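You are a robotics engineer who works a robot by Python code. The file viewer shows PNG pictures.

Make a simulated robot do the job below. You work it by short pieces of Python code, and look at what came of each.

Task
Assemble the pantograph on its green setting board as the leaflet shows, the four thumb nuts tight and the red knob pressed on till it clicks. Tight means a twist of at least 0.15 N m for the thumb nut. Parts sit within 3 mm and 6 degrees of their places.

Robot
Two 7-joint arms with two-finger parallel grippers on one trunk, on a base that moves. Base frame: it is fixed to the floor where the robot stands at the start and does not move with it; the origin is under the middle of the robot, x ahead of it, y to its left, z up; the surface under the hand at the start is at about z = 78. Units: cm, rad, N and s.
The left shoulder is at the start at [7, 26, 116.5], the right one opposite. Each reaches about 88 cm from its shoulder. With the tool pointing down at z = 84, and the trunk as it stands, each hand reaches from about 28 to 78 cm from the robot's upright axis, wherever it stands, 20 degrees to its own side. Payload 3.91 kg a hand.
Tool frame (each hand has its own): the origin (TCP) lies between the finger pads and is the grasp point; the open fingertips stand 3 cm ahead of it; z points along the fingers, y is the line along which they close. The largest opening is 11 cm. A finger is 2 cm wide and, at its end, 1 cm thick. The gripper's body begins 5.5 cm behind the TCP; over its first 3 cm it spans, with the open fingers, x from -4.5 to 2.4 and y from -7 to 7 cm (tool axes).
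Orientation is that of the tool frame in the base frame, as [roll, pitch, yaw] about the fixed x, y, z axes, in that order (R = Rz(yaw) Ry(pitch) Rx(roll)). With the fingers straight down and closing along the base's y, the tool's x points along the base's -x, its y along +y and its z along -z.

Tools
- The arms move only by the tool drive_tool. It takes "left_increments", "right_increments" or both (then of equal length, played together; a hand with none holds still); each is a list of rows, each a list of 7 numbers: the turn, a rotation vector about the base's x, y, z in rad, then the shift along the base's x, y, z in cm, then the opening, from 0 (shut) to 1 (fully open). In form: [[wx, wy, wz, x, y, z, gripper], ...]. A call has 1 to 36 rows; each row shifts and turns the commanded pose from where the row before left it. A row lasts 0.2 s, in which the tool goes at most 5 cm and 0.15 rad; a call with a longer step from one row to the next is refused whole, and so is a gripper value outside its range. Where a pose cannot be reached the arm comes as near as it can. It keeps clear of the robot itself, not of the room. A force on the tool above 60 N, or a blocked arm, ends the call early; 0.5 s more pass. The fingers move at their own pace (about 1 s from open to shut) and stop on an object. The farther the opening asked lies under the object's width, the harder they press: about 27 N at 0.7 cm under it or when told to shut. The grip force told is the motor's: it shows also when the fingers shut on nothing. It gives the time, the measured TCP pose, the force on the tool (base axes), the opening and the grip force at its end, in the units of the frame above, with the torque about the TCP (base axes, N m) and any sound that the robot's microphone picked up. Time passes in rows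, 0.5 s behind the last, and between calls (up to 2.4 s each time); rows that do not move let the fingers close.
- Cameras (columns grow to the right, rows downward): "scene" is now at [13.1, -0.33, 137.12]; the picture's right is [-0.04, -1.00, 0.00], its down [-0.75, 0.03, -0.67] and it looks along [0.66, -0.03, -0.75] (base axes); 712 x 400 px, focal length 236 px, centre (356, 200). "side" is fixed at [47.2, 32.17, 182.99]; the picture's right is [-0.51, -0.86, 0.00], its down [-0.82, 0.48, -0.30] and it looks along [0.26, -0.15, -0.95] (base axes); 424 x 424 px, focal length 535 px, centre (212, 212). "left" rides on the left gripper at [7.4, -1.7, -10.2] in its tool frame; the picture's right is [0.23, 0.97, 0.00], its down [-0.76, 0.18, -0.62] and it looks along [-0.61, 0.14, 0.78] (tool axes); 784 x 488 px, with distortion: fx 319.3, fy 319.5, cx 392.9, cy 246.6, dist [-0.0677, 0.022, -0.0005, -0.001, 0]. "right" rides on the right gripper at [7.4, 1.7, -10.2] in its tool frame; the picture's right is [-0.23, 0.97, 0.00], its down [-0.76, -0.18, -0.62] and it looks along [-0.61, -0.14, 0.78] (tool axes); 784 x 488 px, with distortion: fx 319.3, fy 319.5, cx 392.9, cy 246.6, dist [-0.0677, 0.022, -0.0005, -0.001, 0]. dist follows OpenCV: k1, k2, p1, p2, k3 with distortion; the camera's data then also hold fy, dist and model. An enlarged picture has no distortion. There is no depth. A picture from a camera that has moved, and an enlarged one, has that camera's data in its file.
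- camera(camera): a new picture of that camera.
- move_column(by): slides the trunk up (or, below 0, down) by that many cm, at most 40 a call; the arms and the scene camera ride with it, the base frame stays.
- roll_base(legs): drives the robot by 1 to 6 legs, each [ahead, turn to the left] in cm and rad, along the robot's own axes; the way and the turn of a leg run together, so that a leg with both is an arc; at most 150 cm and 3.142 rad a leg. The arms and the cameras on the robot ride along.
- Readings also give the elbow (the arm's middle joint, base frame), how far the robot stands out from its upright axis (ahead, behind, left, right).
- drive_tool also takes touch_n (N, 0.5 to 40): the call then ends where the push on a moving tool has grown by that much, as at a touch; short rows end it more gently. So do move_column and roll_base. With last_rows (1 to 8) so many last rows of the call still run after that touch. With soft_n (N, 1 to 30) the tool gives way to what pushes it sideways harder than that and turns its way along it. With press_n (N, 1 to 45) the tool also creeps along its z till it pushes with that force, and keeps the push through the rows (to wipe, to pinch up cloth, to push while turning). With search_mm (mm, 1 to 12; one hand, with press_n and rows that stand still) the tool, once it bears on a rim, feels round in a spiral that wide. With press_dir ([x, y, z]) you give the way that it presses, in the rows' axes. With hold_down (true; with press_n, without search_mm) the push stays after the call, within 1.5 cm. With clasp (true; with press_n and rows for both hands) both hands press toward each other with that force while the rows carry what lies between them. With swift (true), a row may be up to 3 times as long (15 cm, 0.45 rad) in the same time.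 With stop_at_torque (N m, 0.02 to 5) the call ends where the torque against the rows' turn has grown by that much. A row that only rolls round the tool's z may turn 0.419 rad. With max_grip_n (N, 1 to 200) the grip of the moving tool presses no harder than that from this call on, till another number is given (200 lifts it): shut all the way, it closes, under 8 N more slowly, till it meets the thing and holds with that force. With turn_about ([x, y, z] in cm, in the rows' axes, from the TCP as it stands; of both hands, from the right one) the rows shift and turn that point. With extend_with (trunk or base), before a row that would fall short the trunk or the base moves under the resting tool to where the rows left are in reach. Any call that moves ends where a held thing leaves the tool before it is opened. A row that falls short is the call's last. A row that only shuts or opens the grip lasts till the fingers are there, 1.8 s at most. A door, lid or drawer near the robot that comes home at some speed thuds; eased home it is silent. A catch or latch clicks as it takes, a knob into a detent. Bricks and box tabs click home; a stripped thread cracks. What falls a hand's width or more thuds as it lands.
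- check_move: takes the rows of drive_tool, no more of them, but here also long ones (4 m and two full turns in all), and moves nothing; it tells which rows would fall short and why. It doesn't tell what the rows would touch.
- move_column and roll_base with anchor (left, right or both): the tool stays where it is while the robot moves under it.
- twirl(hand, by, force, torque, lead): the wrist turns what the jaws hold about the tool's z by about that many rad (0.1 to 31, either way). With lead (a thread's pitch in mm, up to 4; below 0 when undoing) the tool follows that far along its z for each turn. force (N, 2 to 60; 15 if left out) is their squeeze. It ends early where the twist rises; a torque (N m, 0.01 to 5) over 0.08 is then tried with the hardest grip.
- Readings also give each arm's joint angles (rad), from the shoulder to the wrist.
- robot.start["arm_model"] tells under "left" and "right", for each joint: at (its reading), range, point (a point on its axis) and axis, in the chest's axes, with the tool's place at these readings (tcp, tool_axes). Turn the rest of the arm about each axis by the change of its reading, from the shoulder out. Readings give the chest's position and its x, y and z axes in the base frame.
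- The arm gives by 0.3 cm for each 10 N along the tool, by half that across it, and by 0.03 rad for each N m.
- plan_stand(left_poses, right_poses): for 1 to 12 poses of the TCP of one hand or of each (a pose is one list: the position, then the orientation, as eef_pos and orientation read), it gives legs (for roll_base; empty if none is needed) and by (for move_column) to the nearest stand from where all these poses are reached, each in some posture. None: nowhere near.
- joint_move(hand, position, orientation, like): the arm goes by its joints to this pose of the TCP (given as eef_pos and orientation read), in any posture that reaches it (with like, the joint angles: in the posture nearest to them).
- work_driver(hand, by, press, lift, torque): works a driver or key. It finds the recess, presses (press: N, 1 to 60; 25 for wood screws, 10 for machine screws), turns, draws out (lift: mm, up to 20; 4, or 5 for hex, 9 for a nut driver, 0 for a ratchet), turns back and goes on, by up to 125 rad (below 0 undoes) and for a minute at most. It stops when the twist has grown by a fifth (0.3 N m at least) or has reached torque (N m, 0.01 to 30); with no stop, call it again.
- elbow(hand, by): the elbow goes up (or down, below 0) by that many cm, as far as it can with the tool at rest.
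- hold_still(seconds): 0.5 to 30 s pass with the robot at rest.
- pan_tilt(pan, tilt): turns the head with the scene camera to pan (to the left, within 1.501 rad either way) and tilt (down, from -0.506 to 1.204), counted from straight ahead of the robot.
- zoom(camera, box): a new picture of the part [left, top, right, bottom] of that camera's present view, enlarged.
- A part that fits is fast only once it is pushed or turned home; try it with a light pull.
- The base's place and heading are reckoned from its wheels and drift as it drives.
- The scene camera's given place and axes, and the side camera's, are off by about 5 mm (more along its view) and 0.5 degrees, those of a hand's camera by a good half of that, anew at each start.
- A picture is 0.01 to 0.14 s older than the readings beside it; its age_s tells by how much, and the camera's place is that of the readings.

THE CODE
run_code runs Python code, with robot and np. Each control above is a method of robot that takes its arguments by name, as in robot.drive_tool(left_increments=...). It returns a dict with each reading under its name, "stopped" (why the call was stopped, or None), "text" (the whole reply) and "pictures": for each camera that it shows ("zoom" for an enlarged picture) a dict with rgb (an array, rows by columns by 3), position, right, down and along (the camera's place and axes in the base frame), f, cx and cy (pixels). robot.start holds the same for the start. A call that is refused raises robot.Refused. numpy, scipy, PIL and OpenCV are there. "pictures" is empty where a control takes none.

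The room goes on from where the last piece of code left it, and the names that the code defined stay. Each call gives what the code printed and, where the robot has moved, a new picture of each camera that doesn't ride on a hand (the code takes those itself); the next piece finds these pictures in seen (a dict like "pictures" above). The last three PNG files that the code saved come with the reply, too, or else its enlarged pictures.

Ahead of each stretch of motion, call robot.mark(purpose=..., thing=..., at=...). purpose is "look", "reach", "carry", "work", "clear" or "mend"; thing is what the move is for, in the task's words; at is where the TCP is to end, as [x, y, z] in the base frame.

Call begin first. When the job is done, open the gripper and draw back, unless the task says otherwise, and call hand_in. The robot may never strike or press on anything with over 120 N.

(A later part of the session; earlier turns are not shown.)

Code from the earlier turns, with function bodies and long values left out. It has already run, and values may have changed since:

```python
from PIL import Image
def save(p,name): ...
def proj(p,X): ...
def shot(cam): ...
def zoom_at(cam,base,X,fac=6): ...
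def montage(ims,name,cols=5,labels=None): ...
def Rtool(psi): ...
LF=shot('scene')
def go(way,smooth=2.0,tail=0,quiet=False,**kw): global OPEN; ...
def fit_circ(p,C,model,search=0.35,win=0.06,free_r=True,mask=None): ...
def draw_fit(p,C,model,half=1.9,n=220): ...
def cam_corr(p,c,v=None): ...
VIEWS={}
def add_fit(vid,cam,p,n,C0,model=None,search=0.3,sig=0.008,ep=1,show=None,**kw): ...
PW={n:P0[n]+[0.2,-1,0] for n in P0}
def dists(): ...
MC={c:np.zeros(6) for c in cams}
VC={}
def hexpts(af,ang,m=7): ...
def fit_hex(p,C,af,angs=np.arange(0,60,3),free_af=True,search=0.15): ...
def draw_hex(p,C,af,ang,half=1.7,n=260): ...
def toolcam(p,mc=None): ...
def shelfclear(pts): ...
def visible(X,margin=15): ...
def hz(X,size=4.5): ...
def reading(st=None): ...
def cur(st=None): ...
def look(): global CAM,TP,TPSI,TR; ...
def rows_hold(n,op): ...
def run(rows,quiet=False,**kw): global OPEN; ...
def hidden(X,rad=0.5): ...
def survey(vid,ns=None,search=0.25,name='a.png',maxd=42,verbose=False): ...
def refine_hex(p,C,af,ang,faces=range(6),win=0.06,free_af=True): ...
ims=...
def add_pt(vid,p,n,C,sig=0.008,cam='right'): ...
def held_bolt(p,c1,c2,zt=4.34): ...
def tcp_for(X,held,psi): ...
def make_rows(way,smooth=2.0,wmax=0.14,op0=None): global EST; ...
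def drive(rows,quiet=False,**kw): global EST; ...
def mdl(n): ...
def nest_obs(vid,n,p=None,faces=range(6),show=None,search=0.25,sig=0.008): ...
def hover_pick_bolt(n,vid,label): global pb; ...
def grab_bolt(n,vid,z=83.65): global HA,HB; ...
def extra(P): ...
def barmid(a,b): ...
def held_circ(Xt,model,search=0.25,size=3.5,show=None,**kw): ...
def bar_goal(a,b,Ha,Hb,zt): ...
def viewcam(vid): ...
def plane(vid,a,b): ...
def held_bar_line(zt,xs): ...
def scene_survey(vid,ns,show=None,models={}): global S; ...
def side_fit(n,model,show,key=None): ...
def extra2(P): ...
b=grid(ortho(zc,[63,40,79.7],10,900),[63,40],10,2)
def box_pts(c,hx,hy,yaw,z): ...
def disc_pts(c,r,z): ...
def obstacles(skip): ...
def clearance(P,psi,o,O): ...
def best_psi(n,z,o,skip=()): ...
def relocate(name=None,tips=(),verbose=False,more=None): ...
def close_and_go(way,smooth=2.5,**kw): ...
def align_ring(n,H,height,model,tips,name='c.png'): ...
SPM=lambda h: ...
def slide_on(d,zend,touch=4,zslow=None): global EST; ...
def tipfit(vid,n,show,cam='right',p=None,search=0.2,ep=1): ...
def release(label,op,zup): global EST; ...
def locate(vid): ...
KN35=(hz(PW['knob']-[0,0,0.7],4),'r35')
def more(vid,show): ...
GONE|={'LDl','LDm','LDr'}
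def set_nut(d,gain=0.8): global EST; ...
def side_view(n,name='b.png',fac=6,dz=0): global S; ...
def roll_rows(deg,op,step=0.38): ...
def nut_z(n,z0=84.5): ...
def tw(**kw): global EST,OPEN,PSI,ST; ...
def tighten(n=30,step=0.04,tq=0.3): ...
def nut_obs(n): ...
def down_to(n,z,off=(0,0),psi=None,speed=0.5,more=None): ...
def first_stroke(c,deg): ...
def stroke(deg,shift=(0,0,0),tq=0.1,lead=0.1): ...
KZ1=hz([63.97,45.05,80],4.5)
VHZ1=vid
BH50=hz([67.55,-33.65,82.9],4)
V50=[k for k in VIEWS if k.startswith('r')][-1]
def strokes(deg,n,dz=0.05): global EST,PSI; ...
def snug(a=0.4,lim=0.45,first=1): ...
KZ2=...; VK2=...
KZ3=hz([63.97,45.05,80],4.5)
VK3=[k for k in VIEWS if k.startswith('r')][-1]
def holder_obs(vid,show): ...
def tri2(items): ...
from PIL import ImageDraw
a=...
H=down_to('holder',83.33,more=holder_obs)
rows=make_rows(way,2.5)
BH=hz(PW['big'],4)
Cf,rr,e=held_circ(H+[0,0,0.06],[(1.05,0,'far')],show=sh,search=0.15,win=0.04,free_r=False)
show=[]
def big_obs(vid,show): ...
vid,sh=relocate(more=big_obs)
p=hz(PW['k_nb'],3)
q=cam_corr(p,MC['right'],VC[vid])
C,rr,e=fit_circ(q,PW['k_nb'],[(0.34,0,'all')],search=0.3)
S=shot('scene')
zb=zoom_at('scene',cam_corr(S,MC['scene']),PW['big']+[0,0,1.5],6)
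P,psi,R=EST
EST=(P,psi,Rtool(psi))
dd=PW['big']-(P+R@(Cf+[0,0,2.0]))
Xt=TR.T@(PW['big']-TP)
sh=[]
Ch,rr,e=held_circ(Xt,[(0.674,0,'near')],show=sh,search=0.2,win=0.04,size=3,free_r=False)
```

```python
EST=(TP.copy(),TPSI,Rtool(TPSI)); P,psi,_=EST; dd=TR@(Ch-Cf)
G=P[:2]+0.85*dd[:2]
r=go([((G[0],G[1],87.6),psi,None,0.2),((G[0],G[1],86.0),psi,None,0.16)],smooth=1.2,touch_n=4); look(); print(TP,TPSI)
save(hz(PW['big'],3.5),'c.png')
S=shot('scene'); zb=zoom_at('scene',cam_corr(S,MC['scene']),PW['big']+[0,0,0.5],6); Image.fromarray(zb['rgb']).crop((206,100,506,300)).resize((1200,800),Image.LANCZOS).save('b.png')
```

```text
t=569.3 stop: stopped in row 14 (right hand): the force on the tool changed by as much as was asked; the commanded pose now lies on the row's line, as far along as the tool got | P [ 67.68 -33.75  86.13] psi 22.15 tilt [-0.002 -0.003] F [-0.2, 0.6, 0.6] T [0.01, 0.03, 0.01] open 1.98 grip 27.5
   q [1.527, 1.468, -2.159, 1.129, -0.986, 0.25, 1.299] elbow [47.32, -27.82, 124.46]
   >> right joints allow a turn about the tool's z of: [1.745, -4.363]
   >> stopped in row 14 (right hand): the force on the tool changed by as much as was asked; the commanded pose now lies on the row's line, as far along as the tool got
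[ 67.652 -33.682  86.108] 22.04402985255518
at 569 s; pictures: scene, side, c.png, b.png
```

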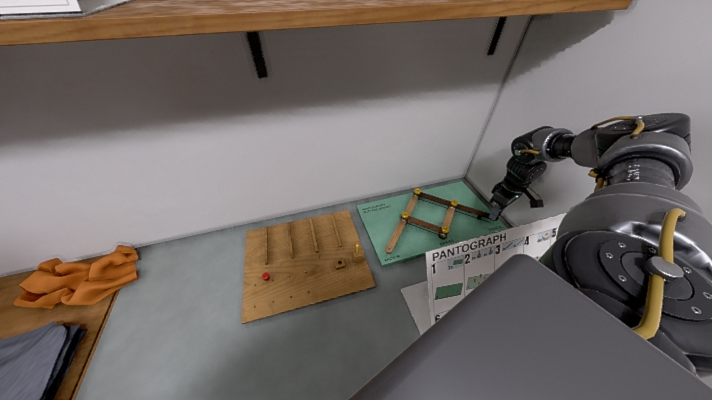

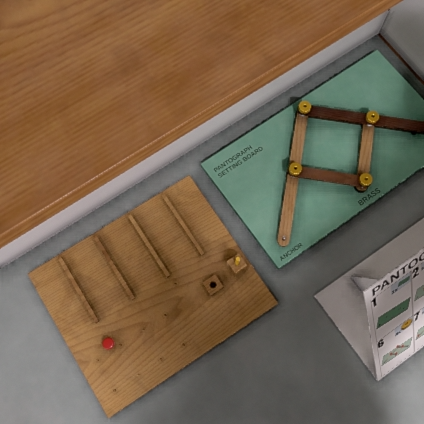

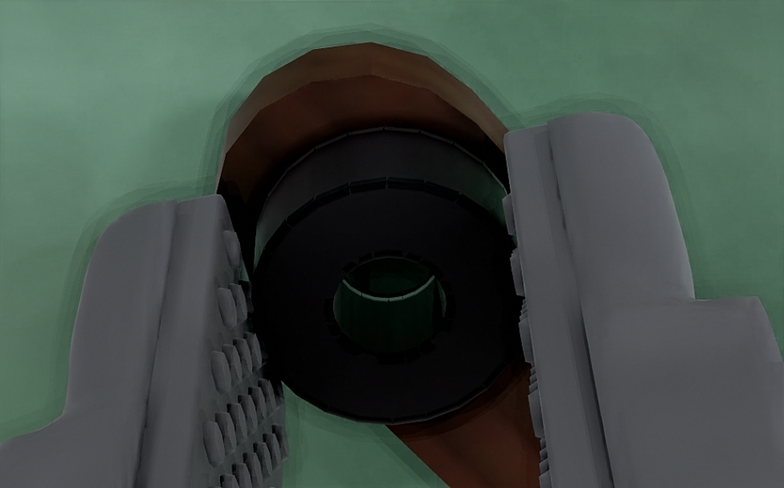

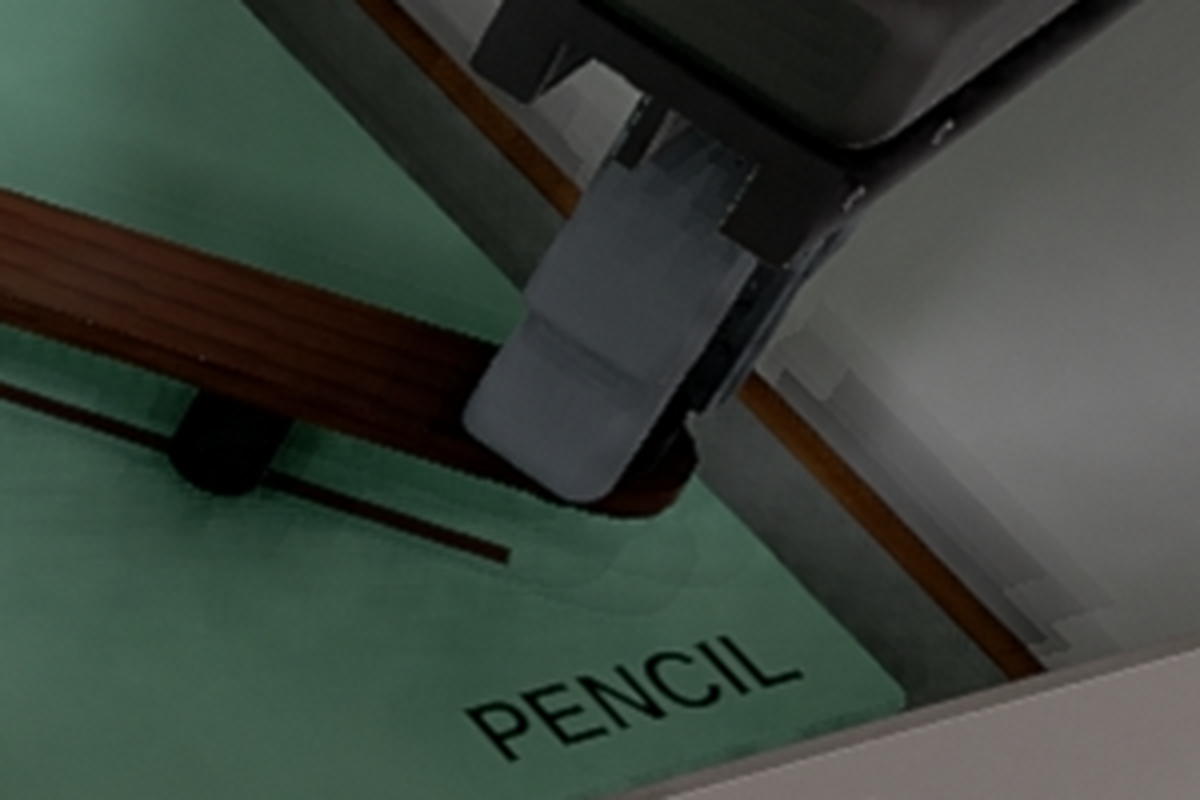

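```python
best_psi('knob',82.6,3.2)
def overlay(p,C,rings,vc=None):
    q=cam_corr(p,MC['right'],vc) if vc is not None else cam_corr(p,MC['right'])
    im=Image.fromarray(q['rgb']).copy(); D=ImageDraw.Draw(im)
    for r_,dz,col in rings:
        for a in np.arange(0,360,6):
            u,v=proj(q,C+[r_*np.cos(np.radians(a)),r_*np.sin(np.radians(a)),dz]); D.ellipse([u-.8,v-.8,u+.8,v+.8],fill=col)
    return np.array(im)
K=PW['knob']; rings=[(0.9,0,'yellow'),(1.1,-0.2,'lime'),(1.1,-0.5,'cyan'),(0.8,-1.7,'white')]
ims=[overlay(KZ1,K,rings,VC[VHZ1]),overlay(KZ2,K,rings,VC[VK2]),overlay(KZ3,K,rings,VC[VK3]),overlay(KN35,K,rings)]
Image.fromarray(np.vstack([np.hstack([i[:,100:684] for i in ims[:2]]),np.hstack([i[:,100:684] for i in ims[2:]])])).save('a.png')
S=shot('scene'); zb=zoom_at('scene',cam_corr(S,MC['scene']),K+[0,0,-0.8],6); a=Image.fromarray(zb['rgb']).crop((306,150,406,250)).resize((600,600),Image.LANCZOS)
zb=zoom_at('scene',cam_corr(S,MC['scene']),PW['anchor']+[0,0,-0.8],6); b=Image.fromarray(zb['rgb']).crop((306,150,406,250)).resize((600,600),Image.LANCZOS)
Image.fromarray(np.hstack([np.array(a),np.array(b)])).save('b.png')
```

```text
knob 40:0.55 50:0.49 60:0.78 70:0.84 80:0.71 90:0.51 100:0.27 110:0.00 120:0.00 130:0.00 140:0.00 150:0.00 160:0.00 170:0.00 180:0.01 190:0.30 200:0.54 210:0.65 220:0.55
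Traceback (most recent call last):
  File "code133", line 10, in <module>
    ims=[overlay(KZ1,K,rings,VC[VHZ1]),overlay(KZ2,K,rings,VC[VK2]),overlay(KZ3,K,rings,VC[VK3]),overlay(KN35,K,rings)]
                                                                                                 ~~~~~~~^^^^^^^^^^^^^^
  File "code133", line 3, in overlay
    q=cam_corr(p,MC['right'],vc) if vc is not None else cam_corr(p,MC['right'])
                                                        ~~~~~~~~^^^^^^^^^^^^^^^
  File "code22", line 4, in cam_corr
    q=dict(p); Rc=camR(p); c=np.array(c)+(0 if v is None else v)
ValueError: dictionary update sequence element #0 has length 9; 2 is required
at 569 s; pictures: none, as the robot has not moved
```

```python
print(type(KN35),len(KN35))
ims=[overlay(KZ1,K,rings,VC[VHZ1]),overlay(KZ2,K,rings,VC[VK2]),overlay(KZ3,K,rings,VC[VK3])]
try: ims.append(overlay(KN35[0],K,rings))
except Exception as e: ims.append(ims[0]*0)
Image.fromarray(np.vstack([np.hstack([i[:,100:684] for i in ims[:2]]),np.hstack([i[:,100:684] for i in ims[2:]])])).save('a.png')
S=shot('scene'); zb=zoom_at('scene',cam_corr(S,MC['scene']),K+[0,0,-0.8],6); a=Image.fromarray(zb['rgb']).crop((306,150,406,250)).resize((600,600),Image.LANCZOS)
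zb=zoom_at('scene',cam_corr(S,MC['scene']),PW['anchor']+[0,0,-0.8],6); b=Image.fromarray(zb['rgb']).crop((306,150,406,250)).resize((600,600),Image.LANCZOS)
Image.fromarray(np.hstack([np.array(a),np.array(b)])).save('b.png')
```

```text
<class 'tuple'> 2
at 569 s; pictures: a.png, b.png
```

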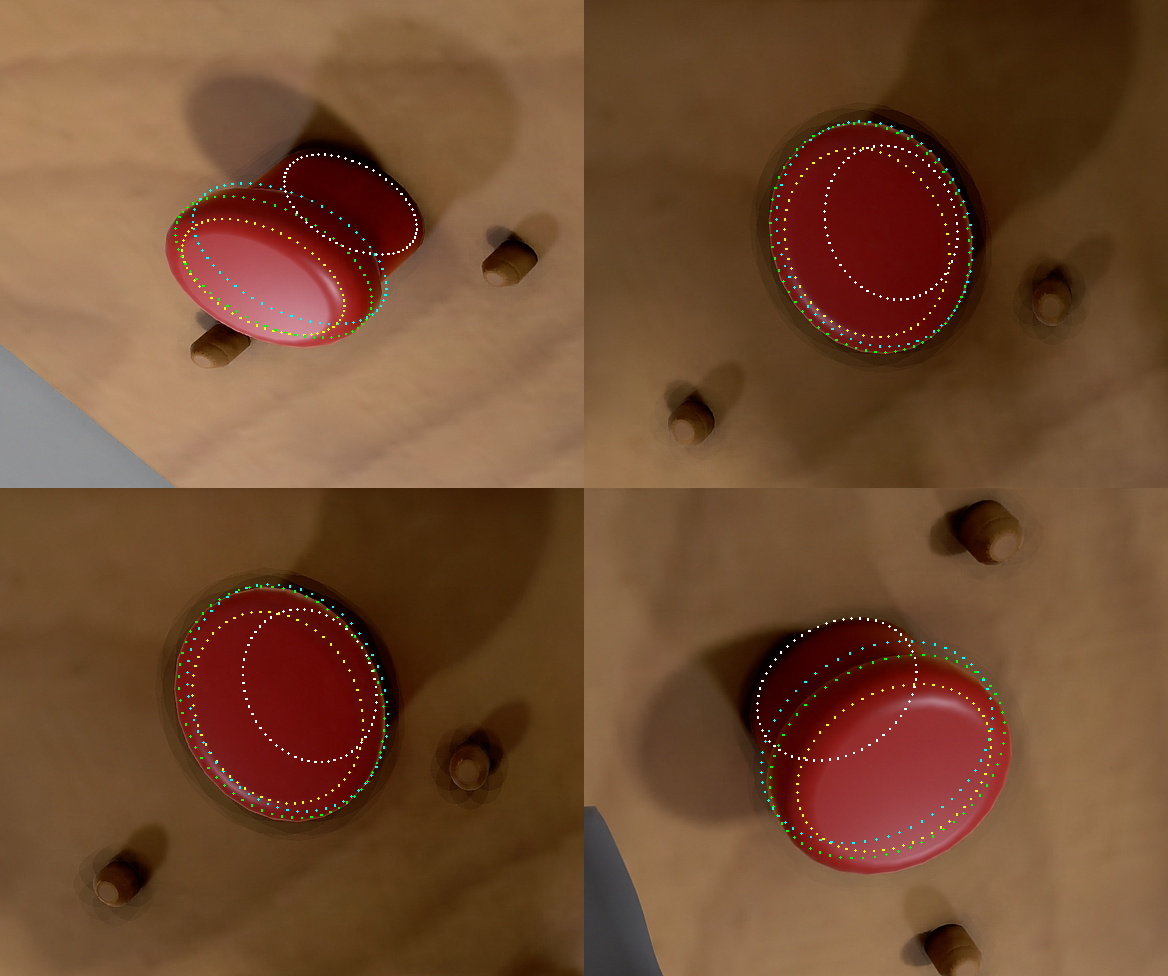

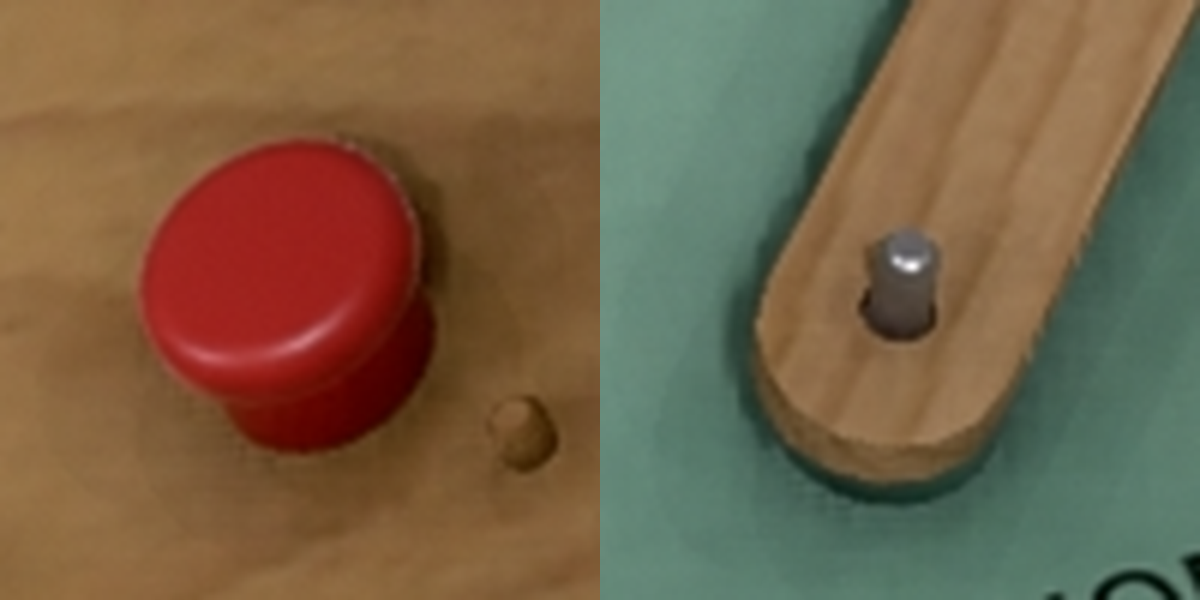

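```python
look(); P,psi=release('black pencil holder',3.2,89.5)
X=PW['knob']; ps=68
robot.mark(purpose='reach',thing='red knob',at=[X[0],X[1],82.5])
way=[((P[0],P[1],88.8),psi,3.2,1.0),((P[0],P[1]+4,90.8),psi,3.2,2.8),((66,20,91),55,3.2,4.2),((X[0]+0.3,X[1]-4.5,89.5),ps,3.2,4.0),((X[0],X[1],87.8),ps,3.2,2.0),((X[0],X[1],86),ps,3.2,1.2)]
rows=make_rows(way); print(len(rows))
ck=robot.check_move(right_increments=rows.tolist())['text']; print(ck[:300])
def knob_obs(vid,show):
    C,rr,e=add_fit(vid,'right',hz(PW['knob'],3.2),'knob',PW['knob'],model=[(1.09,-0.08,'far')],search=0.25,show=show,sig=0.02); print('knob',(C-PW['knob'])[:2],rr,round(e,4))
if ck.startswith('every row'):
    r=run(rows); print(r['chest position'])
    vid,show=relocate(more=knob_obs); print(PW['knob'],EST[:2]); save(CAM,'a.png')
    Image.fromarray(overlay(hz(PW['knob'],4),PW['knob'],[(1.09,-0.08,'lime'),(1.1,-0.4,'cyan'),(0.87,-1.7,'white')],VC[vid])).save('c.png')
```

```text
28
every row is in reach
t=575.8 stop: None | P [63.92 45.09 86.04] psi 68.10 tilt [-0.009 -0.006] F [0.2, -0.4, -0.3] T [0.0, 0.0, 0.0] open 3.19 grip 0.0
   q [1.47, -0.077, -1.962, 1.119, -1.189, 0.08, 1.988] elbow [60.23, 23.56, 121.56]
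   >> right joints allow a turn about the tool's z of: [1.222, -5.411]
[12.03, 26.28, 126.16]
knob [-0.158 -0.032] [1.065] 0.0065
right mount [-0.2857, 0.0293, 0.3345, -0.0017, 0.0015, -0.0026] +- [0.0146, 0.0796, 0.0984, 0.0005, 0.0005, 0.0005] epoch [ 0.635 -0.93   0.098  0.     0.001 -0.01 ]
r58 1 rms 0.34 vc [-0.064  0.063  0.015] [-0.685 -0.665 -0.143]
located [63.785 45.033 85.905] psi 67.86 tilt [-0.007 -0.005] | plan-loc [0.17 0.05 0.09] 0.14 read-loc [0.14 0.06 0.13] 0.24 cam-loc [-0.1  -0.01 -0.03] 0.02
[63.917 45.077 80.652] (array([63.785, 45.033, 85.905]), np.float64(67.86461917844397))
at 576 s; pictures: scene, side, a.png, c.png
```

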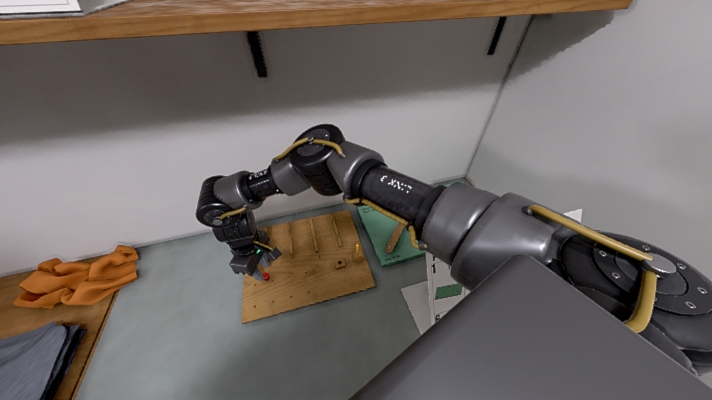

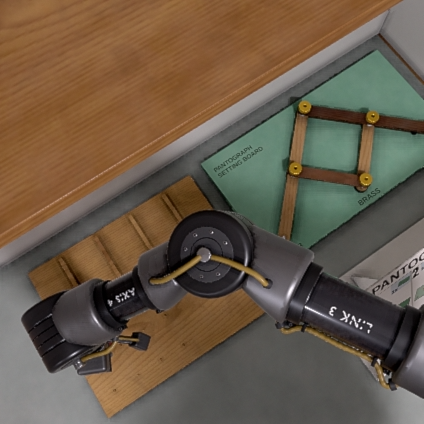

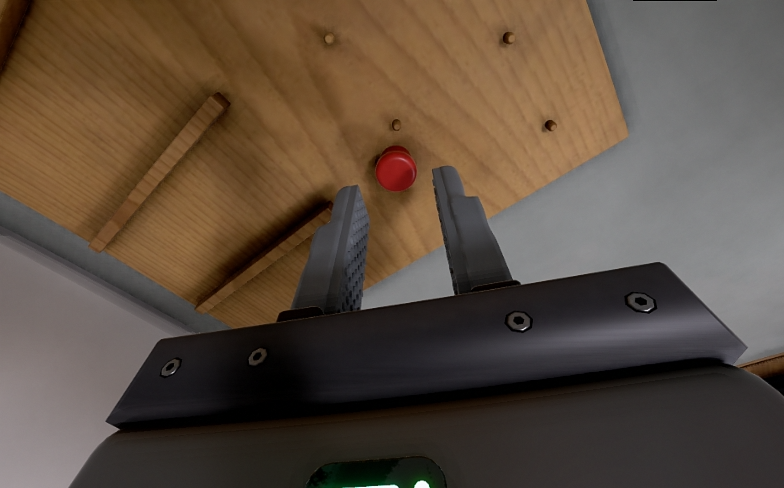

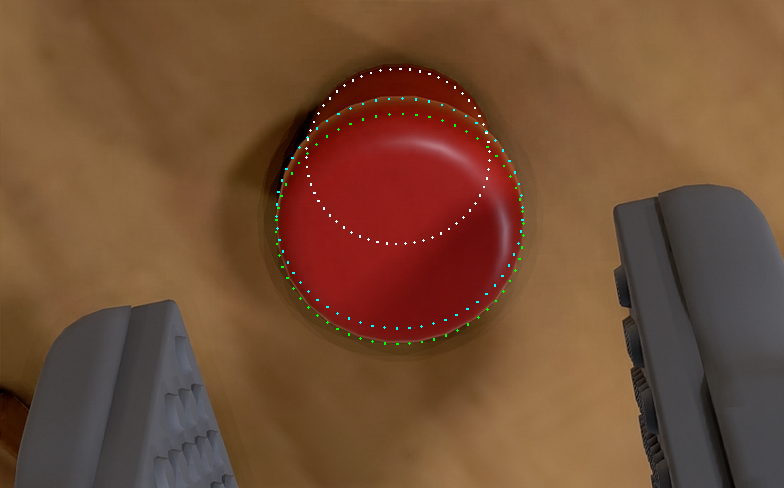

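```python
H=down_to('knob',82.5,more=knob_obs); vid=[k for k in VIEWS if k.startswith('r')][-1]
KM=[(1.075,-0.08,'far'),(1.1,-0.42,'near')]
p=hz(PW['knob'],4); Image.fromarray(overlay(p,PW['knob'],[(1.075,-0.08,'lime'),(1.1,-0.42,'cyan'),(0.89,-1.72,'white')],VC[vid])).save('c.png')
sh=[]
Ck0,rr,e=held_circ(H+[0,0,0.08],[(1.075,0,'far')],show=sh,search=0.15,win=0.04,free_r=False); print(Ck0,e)
Cb0,rr,e=held_circ(H+[0,0,1.72],[(0.89,0,'near')],show=sh,search=0.1,win=0.04,free_r=False); print(Cb0,e)
montage(sh,'b.png',3)
```

```text
t=577.9 stop: None | P [64.1  45.05 82.57] psi 68.04 tilt [ 0.    -0.009] F [-0.5, 0.2, 0.1] T [0.0, 0.02, 0.02] open 3.19 grip 0.1
   q [1.419, -0.108, -2.028, 1.04, -1.122, 0.082, 1.962] elbow [59.74, 24.41, 119.06]
   >> right joints allow a turn about the tool's z of: [1.222, -5.236]
knob [ 0.195 -0.033] [1.063] 0.0055
right mount [-0.2836, 0.0278, 0.3305, -0.0018, 0.0014, -0.0025] +- [0.0145, 0.0796, 0.0984, 0.0005, 0.0005, 0.0005] epoch [ 0.637 -0.931  0.097  0.     0.001 -0.01 ]
r59 1 rms 0.49 vc [ 0.116 -0.048 -0.01 ] [0.432 1.017 0.119]
located [64.009 44.981 82.616] psi 67.92 tilt [ 0.001 -0.007] | plan-loc [-0.09  0.1  -0.12] -0.05 read-loc [ 0.09  0.07 -0.05] 0.13 cam-loc [ 0.13 -0.03  0.03] -0.03
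in tool [-0.079  0.089  1.974]
[-0.071  0.083  2.054] 0.006962649301050291
[-0.042  0.087  3.694] 0.004173878608529721
at 578 s; pictures: scene, side, c.png, b.png
```

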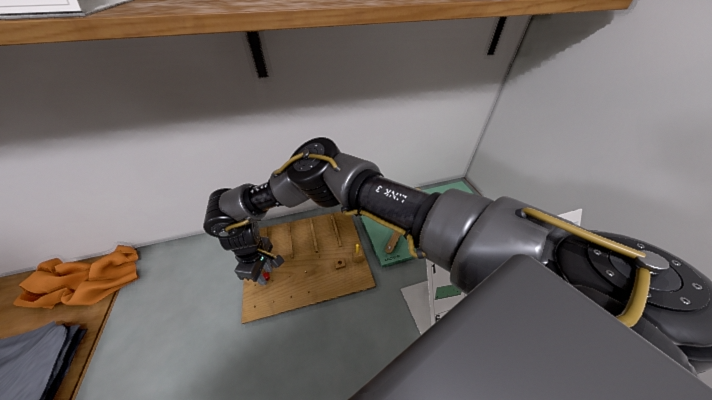

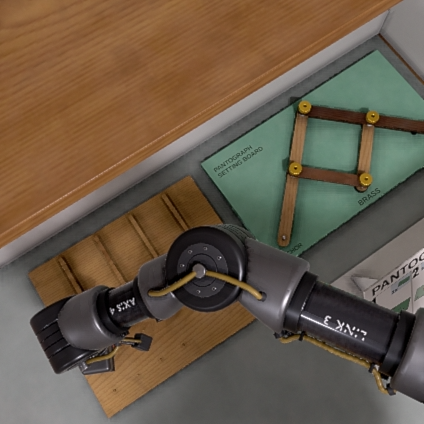

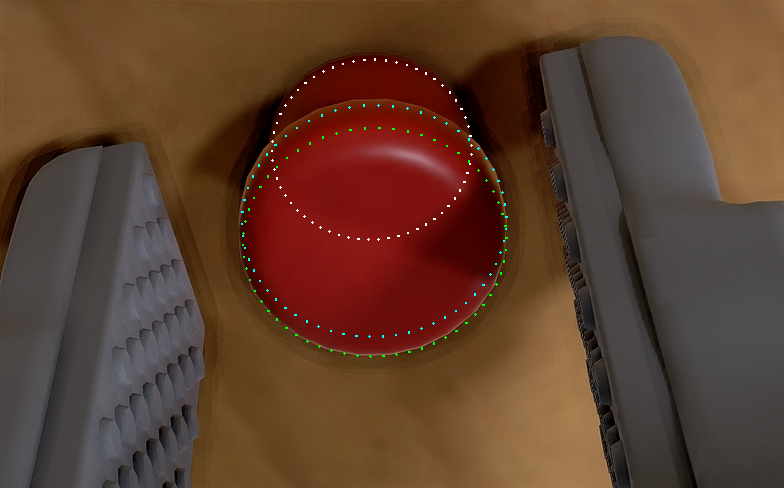

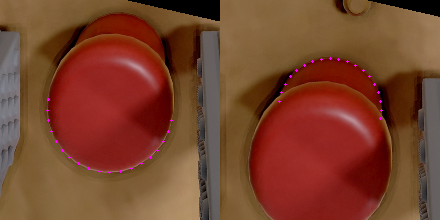

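```python
P,psi,_=EST; GONE.add('knob'); Hk=np.array([-0.05,0,3.69]); ps=68
G=tcp_for(PW['anchor']+[0,0,2.9],Hk,ps); print(G)
robot.mark(purpose='carry',thing='red knob',at=[G[0],G[1],85.3])
way=[((P[0],P[1],84.4),psi,0,0.5),((P[0],P[1]-1.5,88.5),psi,0,2.0),((P[0]+0.8,P[1]-10,91.4),ps,0,3.0),((G[0]+1,13,91.4),ps,0,3.6),((G[0],G[1]+0.6,90.2),ps,0,2.2),(G,ps,0,1.0)]
rows=np.r_[rows_hold(1,0),make_rows(way,2.5,op0=0)]; print(len(rows))
ck=robot.check_move(right_increments=rows.tolist())['text']; print(ck[:300])
if ck.startswith('every row'):
    r=run(rows,max_grip_n=200); look(); print(TP,TPSI); save(CAM,'a.png'); sh=[]
    Ck,rr,e=held_circ(Ck0*[1,0,1],[(1.075,0,'far')],show=sh,search=0.15,win=0.04,free_r=False); print('cap',Ck,e)
    Cb,rr,e=held_circ(Cb0*[1,0,1],[(0.89,0,'near')],show=sh,search=0.1,win=0.04,free_r=False); print('base',Cb,e)
    Xt=TR.T@(PW['anchor']-TP); Ct,rr,e=held_circ(Xt,[(0.14,0,'all')],show=sh,search=0.2,win=0.03,size=2); print('tip',Xt,Ct,rr,e)
    montage(sh,'b.png',3); save(hz(PW['anchor'],3),'c.png')
```

```text
[64.227  6.191 88.999]
23
every row is in reach
t=583.0 stop: None | P [64.22  6.33 88.94] psi 67.99 tilt [-0.002  0.001] F [0.2, 0.0, 0.1] T [-0.01, 0.02, 0.02] open 2.03 grip 26.8
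   q [1.587, 0.979, -2.042, 2.035, -1.154, -0.19, 1.773] elbow [60.65, -14.46, 125.17]
   >> right joints allow a turn about the tool's z of: [1.222, -4.712]
[64.245  6.194 88.9  ] 67.98709989889507
cap [-0.039 -0.005  2.054] 0.004254760715723266
base [-0.02  -0.008  3.694] 0.0032277255134271947
tip [-0.037  0.001  6.491] [ 0.015 -0.056  6.491] [0.147] 0.007040561444082046
at 583 s; pictures: scene, side, a.png, b.png, c.png
```

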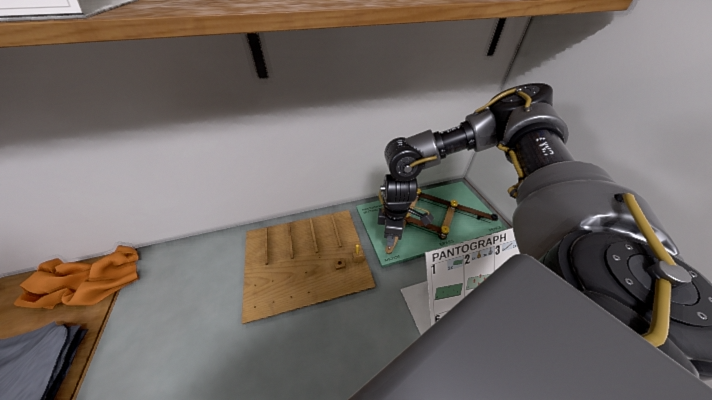

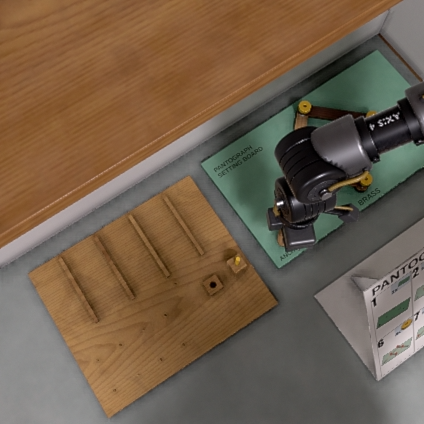

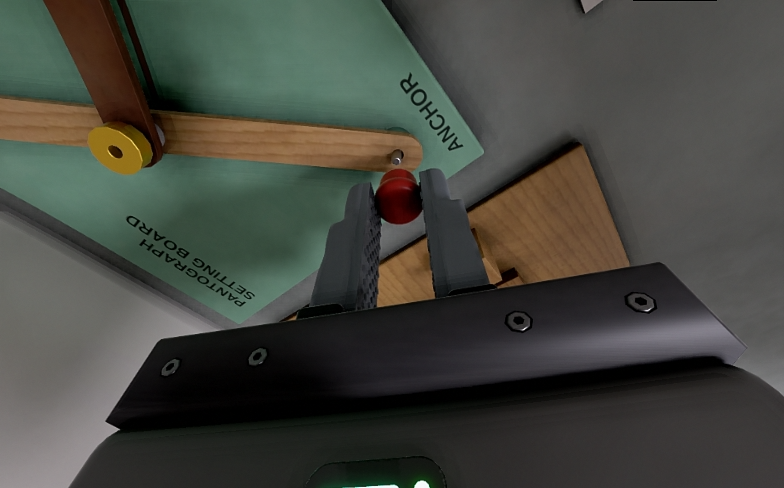

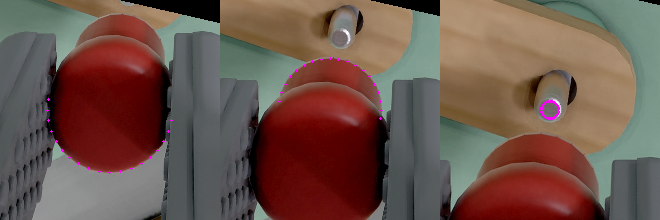

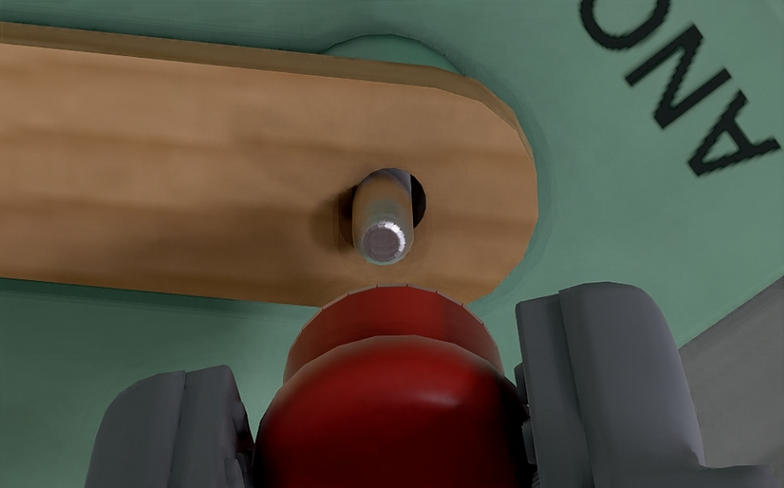

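```python
EST=(TP.copy(),TPSI,Rtool(TPSI)); P,psi,_=EST; dd=TR@(Ct-np.array([-0.035,-0.007,3.69])); print(dd)
G=P[:2]+0.85*dd[:2]; ztip=P[2]+dd[2]
r=go([((G[0],G[1],ztip+0.4),psi,None,0.5),((G[0],G[1],ztip-0.95),psi,None,0.15)],smooth=1.2,touch_n=4); look(); print(TP,TPSI,'entered',ztip-TP[2])
def anchor_view():
    S=shot('scene'); zb=zoom_at('scene',cam_corr(S,MC['scene']),PW['anchor'],6); Image.fromarray(zb['rgb']).crop((256,133,456,267)).resize((1200,804),Image.LANCZOS).save('b.png')
    save(hz(PW['anchor'],4),'c.png')
anchor_view(); print(r['text'][-400:])
```

```text
[ 0.022 -0.061 -2.802]
t=586.9 stop: stopped in row 16 (right hand): the force on the tool changed by as much as was asked; the commanded pose now lies on the row's line, as far along as the tool got | P [64.24  6.18 85.31] psi 67.99 tilt [-0.003  0.002] F [-0.9, 0.3, -2.4] T [0.06, 0.04, 0.02] open 2.03 grip 27.1
   q [1.492, 0.958, -2.047, 1.965, -1.08, -0.237, 1.714] elbow [60.7, -14.05, 123.16]
   >> right joints allow a turn about the tool's z of: [1.222, -4.712]
   >> heard: snap
   >> stopped in row 16 (right hand): the force on the tool changed by as much as was asked; the commanded pose now lies on the row's line, as far along as the tool got
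[64.234  6.274 85.287] 67.9768810268047 entered 0.8114175809226509
ding: [11.84, 26.26, 0.377]
stands out: [50.1, 28.4, 58.0, 63.3]
chest position: [12.01, 26.24, 126.4]
chest axes: [[0.9307, 0.3658, -0.0003], [-0.3658, 0.9307, 0.0002], [0.0003, -0.0001, 1.0]]
head pan, tilt: [-0.599, 0.798]
heard: snap
stopped in row 16 (right hand): the force on the tool changed by as much as was asked; the commanded pose now lies on the row's line, as far along as the tool got
at 587 s; pictures: scene, side, b.png, c.png
```

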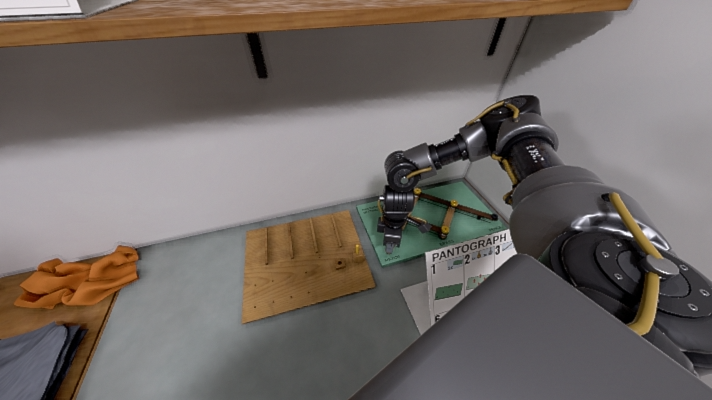

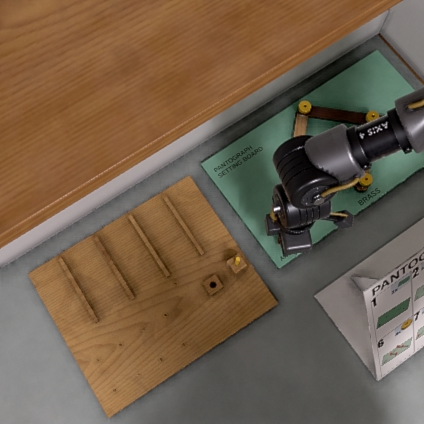

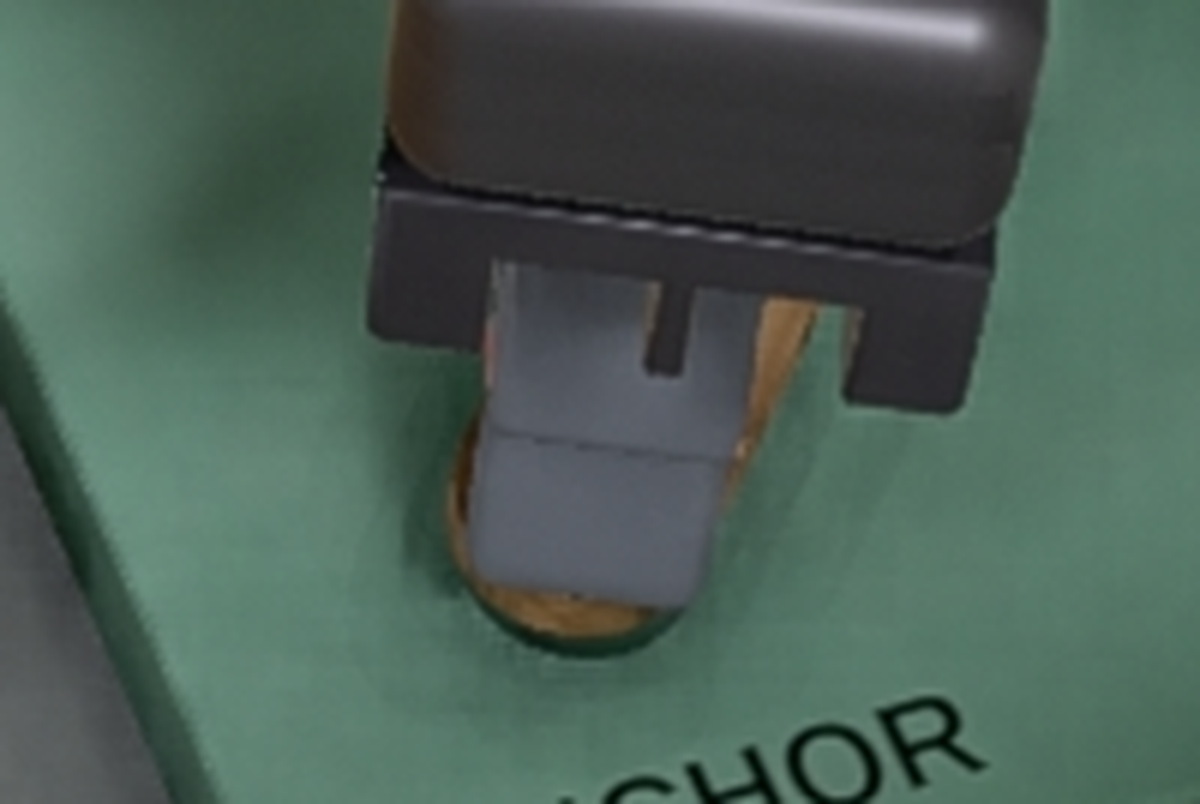

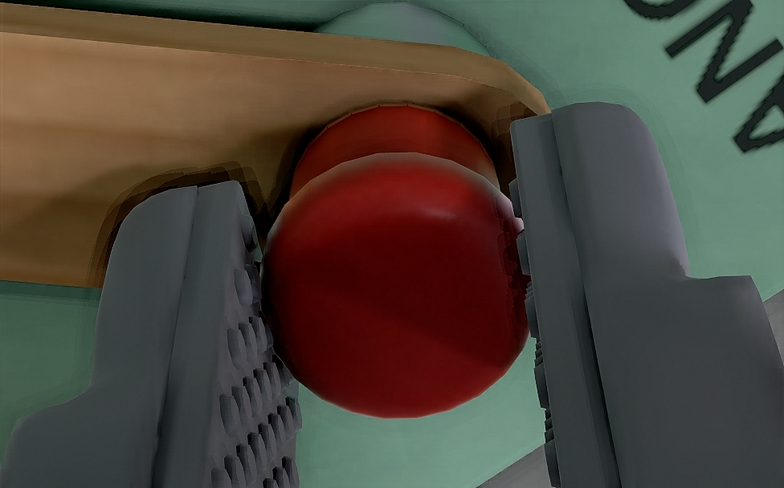

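```python
robot.mark(purpose='work',thing='red knob',at=[64.24,6.25,85.25])
r=run(np.r_[np.tile([0,0,0,0,0,-0.1,0],(3,1)),rows_hold(2,0)]); print('press',r['right_mean force']); look(); print(TP)
fz=r['right_mean force'][2]
up=min(0.45,(fz+4.5)*0.03)
r=run(np.r_[np.tile([0,0,0,0,0,up/4,0],(4,1)),rows_hold(2,0)]); print('pull',up,r['right_mean force']); look(); print(TP)
anchor_view()
Ck2,rr,e=held_circ(Ck,[(1.075,0,'far')],search=0.15,win=0.04,free_r=False); print('cap',Ck2,e)
```

```text
t=587.9 stop: None | P [64.23  6.18 85.31] psi 67.99 tilt [-0.003  0.001] F [-0.2, -1.6, 6.1] T [0.03, 0.08, 0.03] open 2.03 grip 27.6
   q [1.491, 0.956, -2.046, 1.96, -1.08, -0.236, 1.712] elbow [60.85, -14.25, 123.1]
   >> right joints allow a turn about the tool's z of: [1.222, -4.712]
press [-0.48, -0.83, 5.27]
[64.231  6.271 85.292]
t=589.2 stop: None | P [64.24  6.18 85.31] psi 67.99 tilt [-0.003  0.001] F [0.0, 0.7, -2.6] T [-0.01, 0.04, 0.01] open 2.03 grip 26.8
   q [1.492, 0.958, -2.046, 1.963, -1.082, -0.237, 1.716] elbow [60.85, -14.25, 123.1]
   >> right joints allow a turn about the tool's z of: [1.222, -4.712]
pull 0.29309999999999997 [-0.41, 0.26, -2.29]
[64.231  6.275 85.29 ]
cap [-0.04  -0.005  2.054] 0.003662191753931861
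at 589 s; pictures: scene, side, b.png, c.png
```

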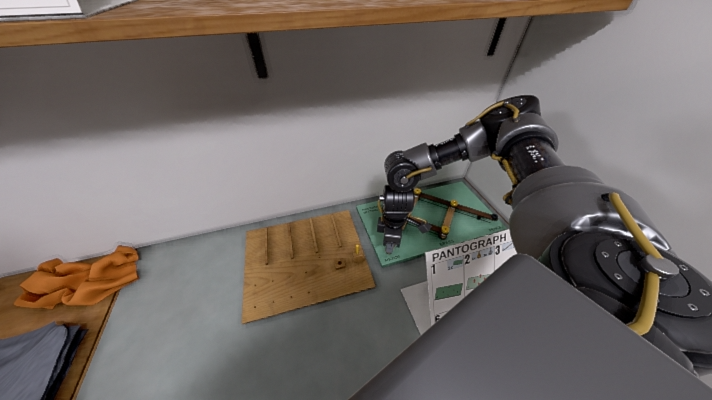

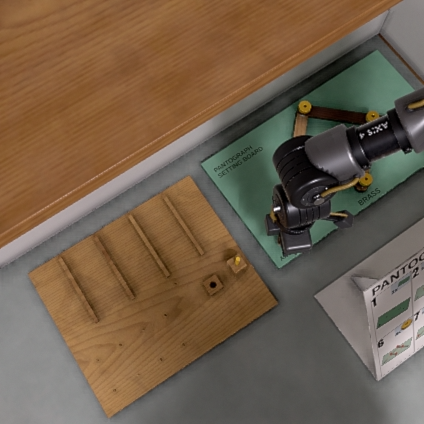

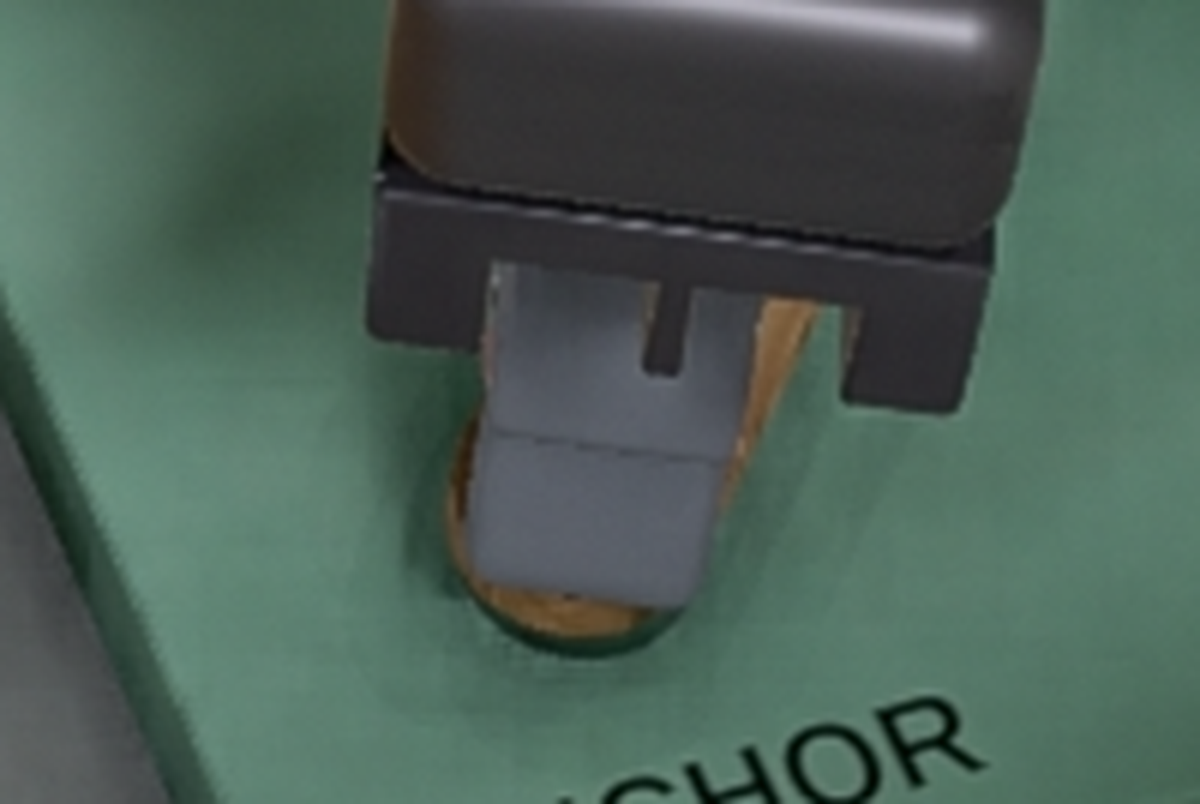

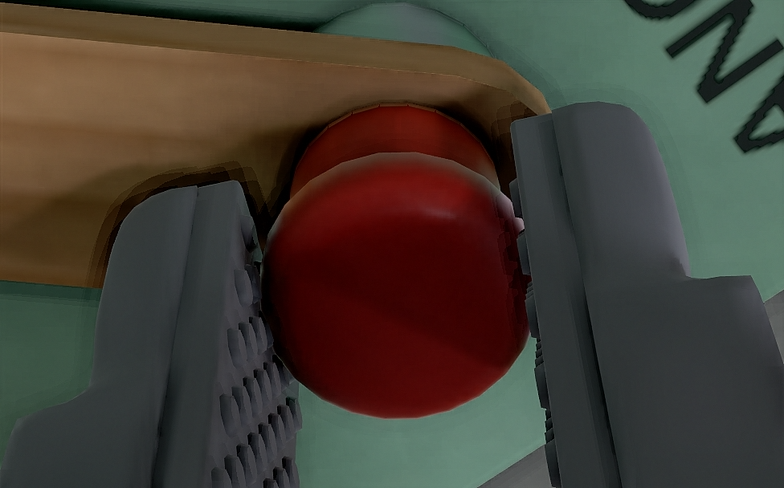

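```python
P,psi=release('red knob',3.2,89)
X=PW['pencil']; ps=50
robot.mark(purpose='reach',thing='yellow pencil',at=[X[0],X[1],87.0])
way=[((P[0],P[1],88.0),psi,3.2,1.0),((P[0],P[1]+3,90.8),psi-4,2.8,1.8),((X[0],X[1]-1.5,90.8),ps,2.4,1.8),((X[0],X[1],90.4),ps,2.4,1.0)]
rows=make_rows(way); print(len(rows))
ck=robot.check_move(right_increments=rows.tolist())['text']; print(ck[:300])
def pencil_obs(vid,show):
    C,rr,e=add_fit(vid,'right',hz(PW['pencil'],2.2),'pencil',PW['pencil'],search=0.25,show=show,sig=0.015); print('pencil',(C-PW['pencil'])[:2],rr,round(e,4))
if ck.startswith('every row'):
    r=run(rows)
    vid,show=relocate(more=pencil_obs); print(PW['pencil'],EST[:2]); save(CAM,'a.png')
    PZ4=hz(PW['pencil']-[0,0,2],5); VP4=vid; save(PZ4,'c.png')
    S=shot('scene'); zb=zoom_at('scene',cam_corr(S,MC['scene']),PW['anchor']+[0,4,1],4); save(zb,'b.png')
print(type(LF),list(LF.keys()) if isinstance(LF,dict) else len(LF))
import glob,os; print(sorted(glob.glob('*.png')))
```

```text
12
every row is in reach
t=592.9 stop: None | P [64.54 16.76 90.43] psi 50.28 tilt [-0.003  0.001] F [-0.5, -0.2, 0.0] T [0.0, -0.01, 0.0] open 2.41 grip 0.1
   q [1.58, 0.71, -1.951, 1.976, -1.22, -0.134, 2.306] elbow [64.51, -5.48, 125.45]
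   >> right joints allow a turn about the tool's z of: [0.698, -5.411]
pencil [0.048 0.037] [0.366] 0.0016
right mount [-0.2845, 0.0264, 0.3308, -0.0017, 0.0014, -0.0025] +- [0.0144, 0.0795, 0.0984, 0.0005, 0.0005, 0.0005] epoch [ 0.639 -0.93   0.097  0.     0.001 -0.01 ]
r60 1 rms 0.11 vc [-0.    -0.04  -0.008] [ 0.41   0.001 -0.008]
located [64.458 16.7   90.517] psi 50.19 tilt [-0.002  0.002] | plan-loc [ 0.04  0.09 -0.12] -0.19 read-loc [ 0.08  0.06 -0.09] 0.09 cam-loc [0.03 0.02 0.02] -0.00
[64.506 16.796 86.436] (array([64.458, 16.7  , 90.517]), np.float64(50.19184699352814))
<class 'dict'> ['position', 'right', 'down', 'along', 'f', 'cx', 'cy', 'age_s', 'rgb']
['a.png', 'b.png', 'c.png']
at 593 s; pictures: scene, side, a.png, c.png, b.png
```

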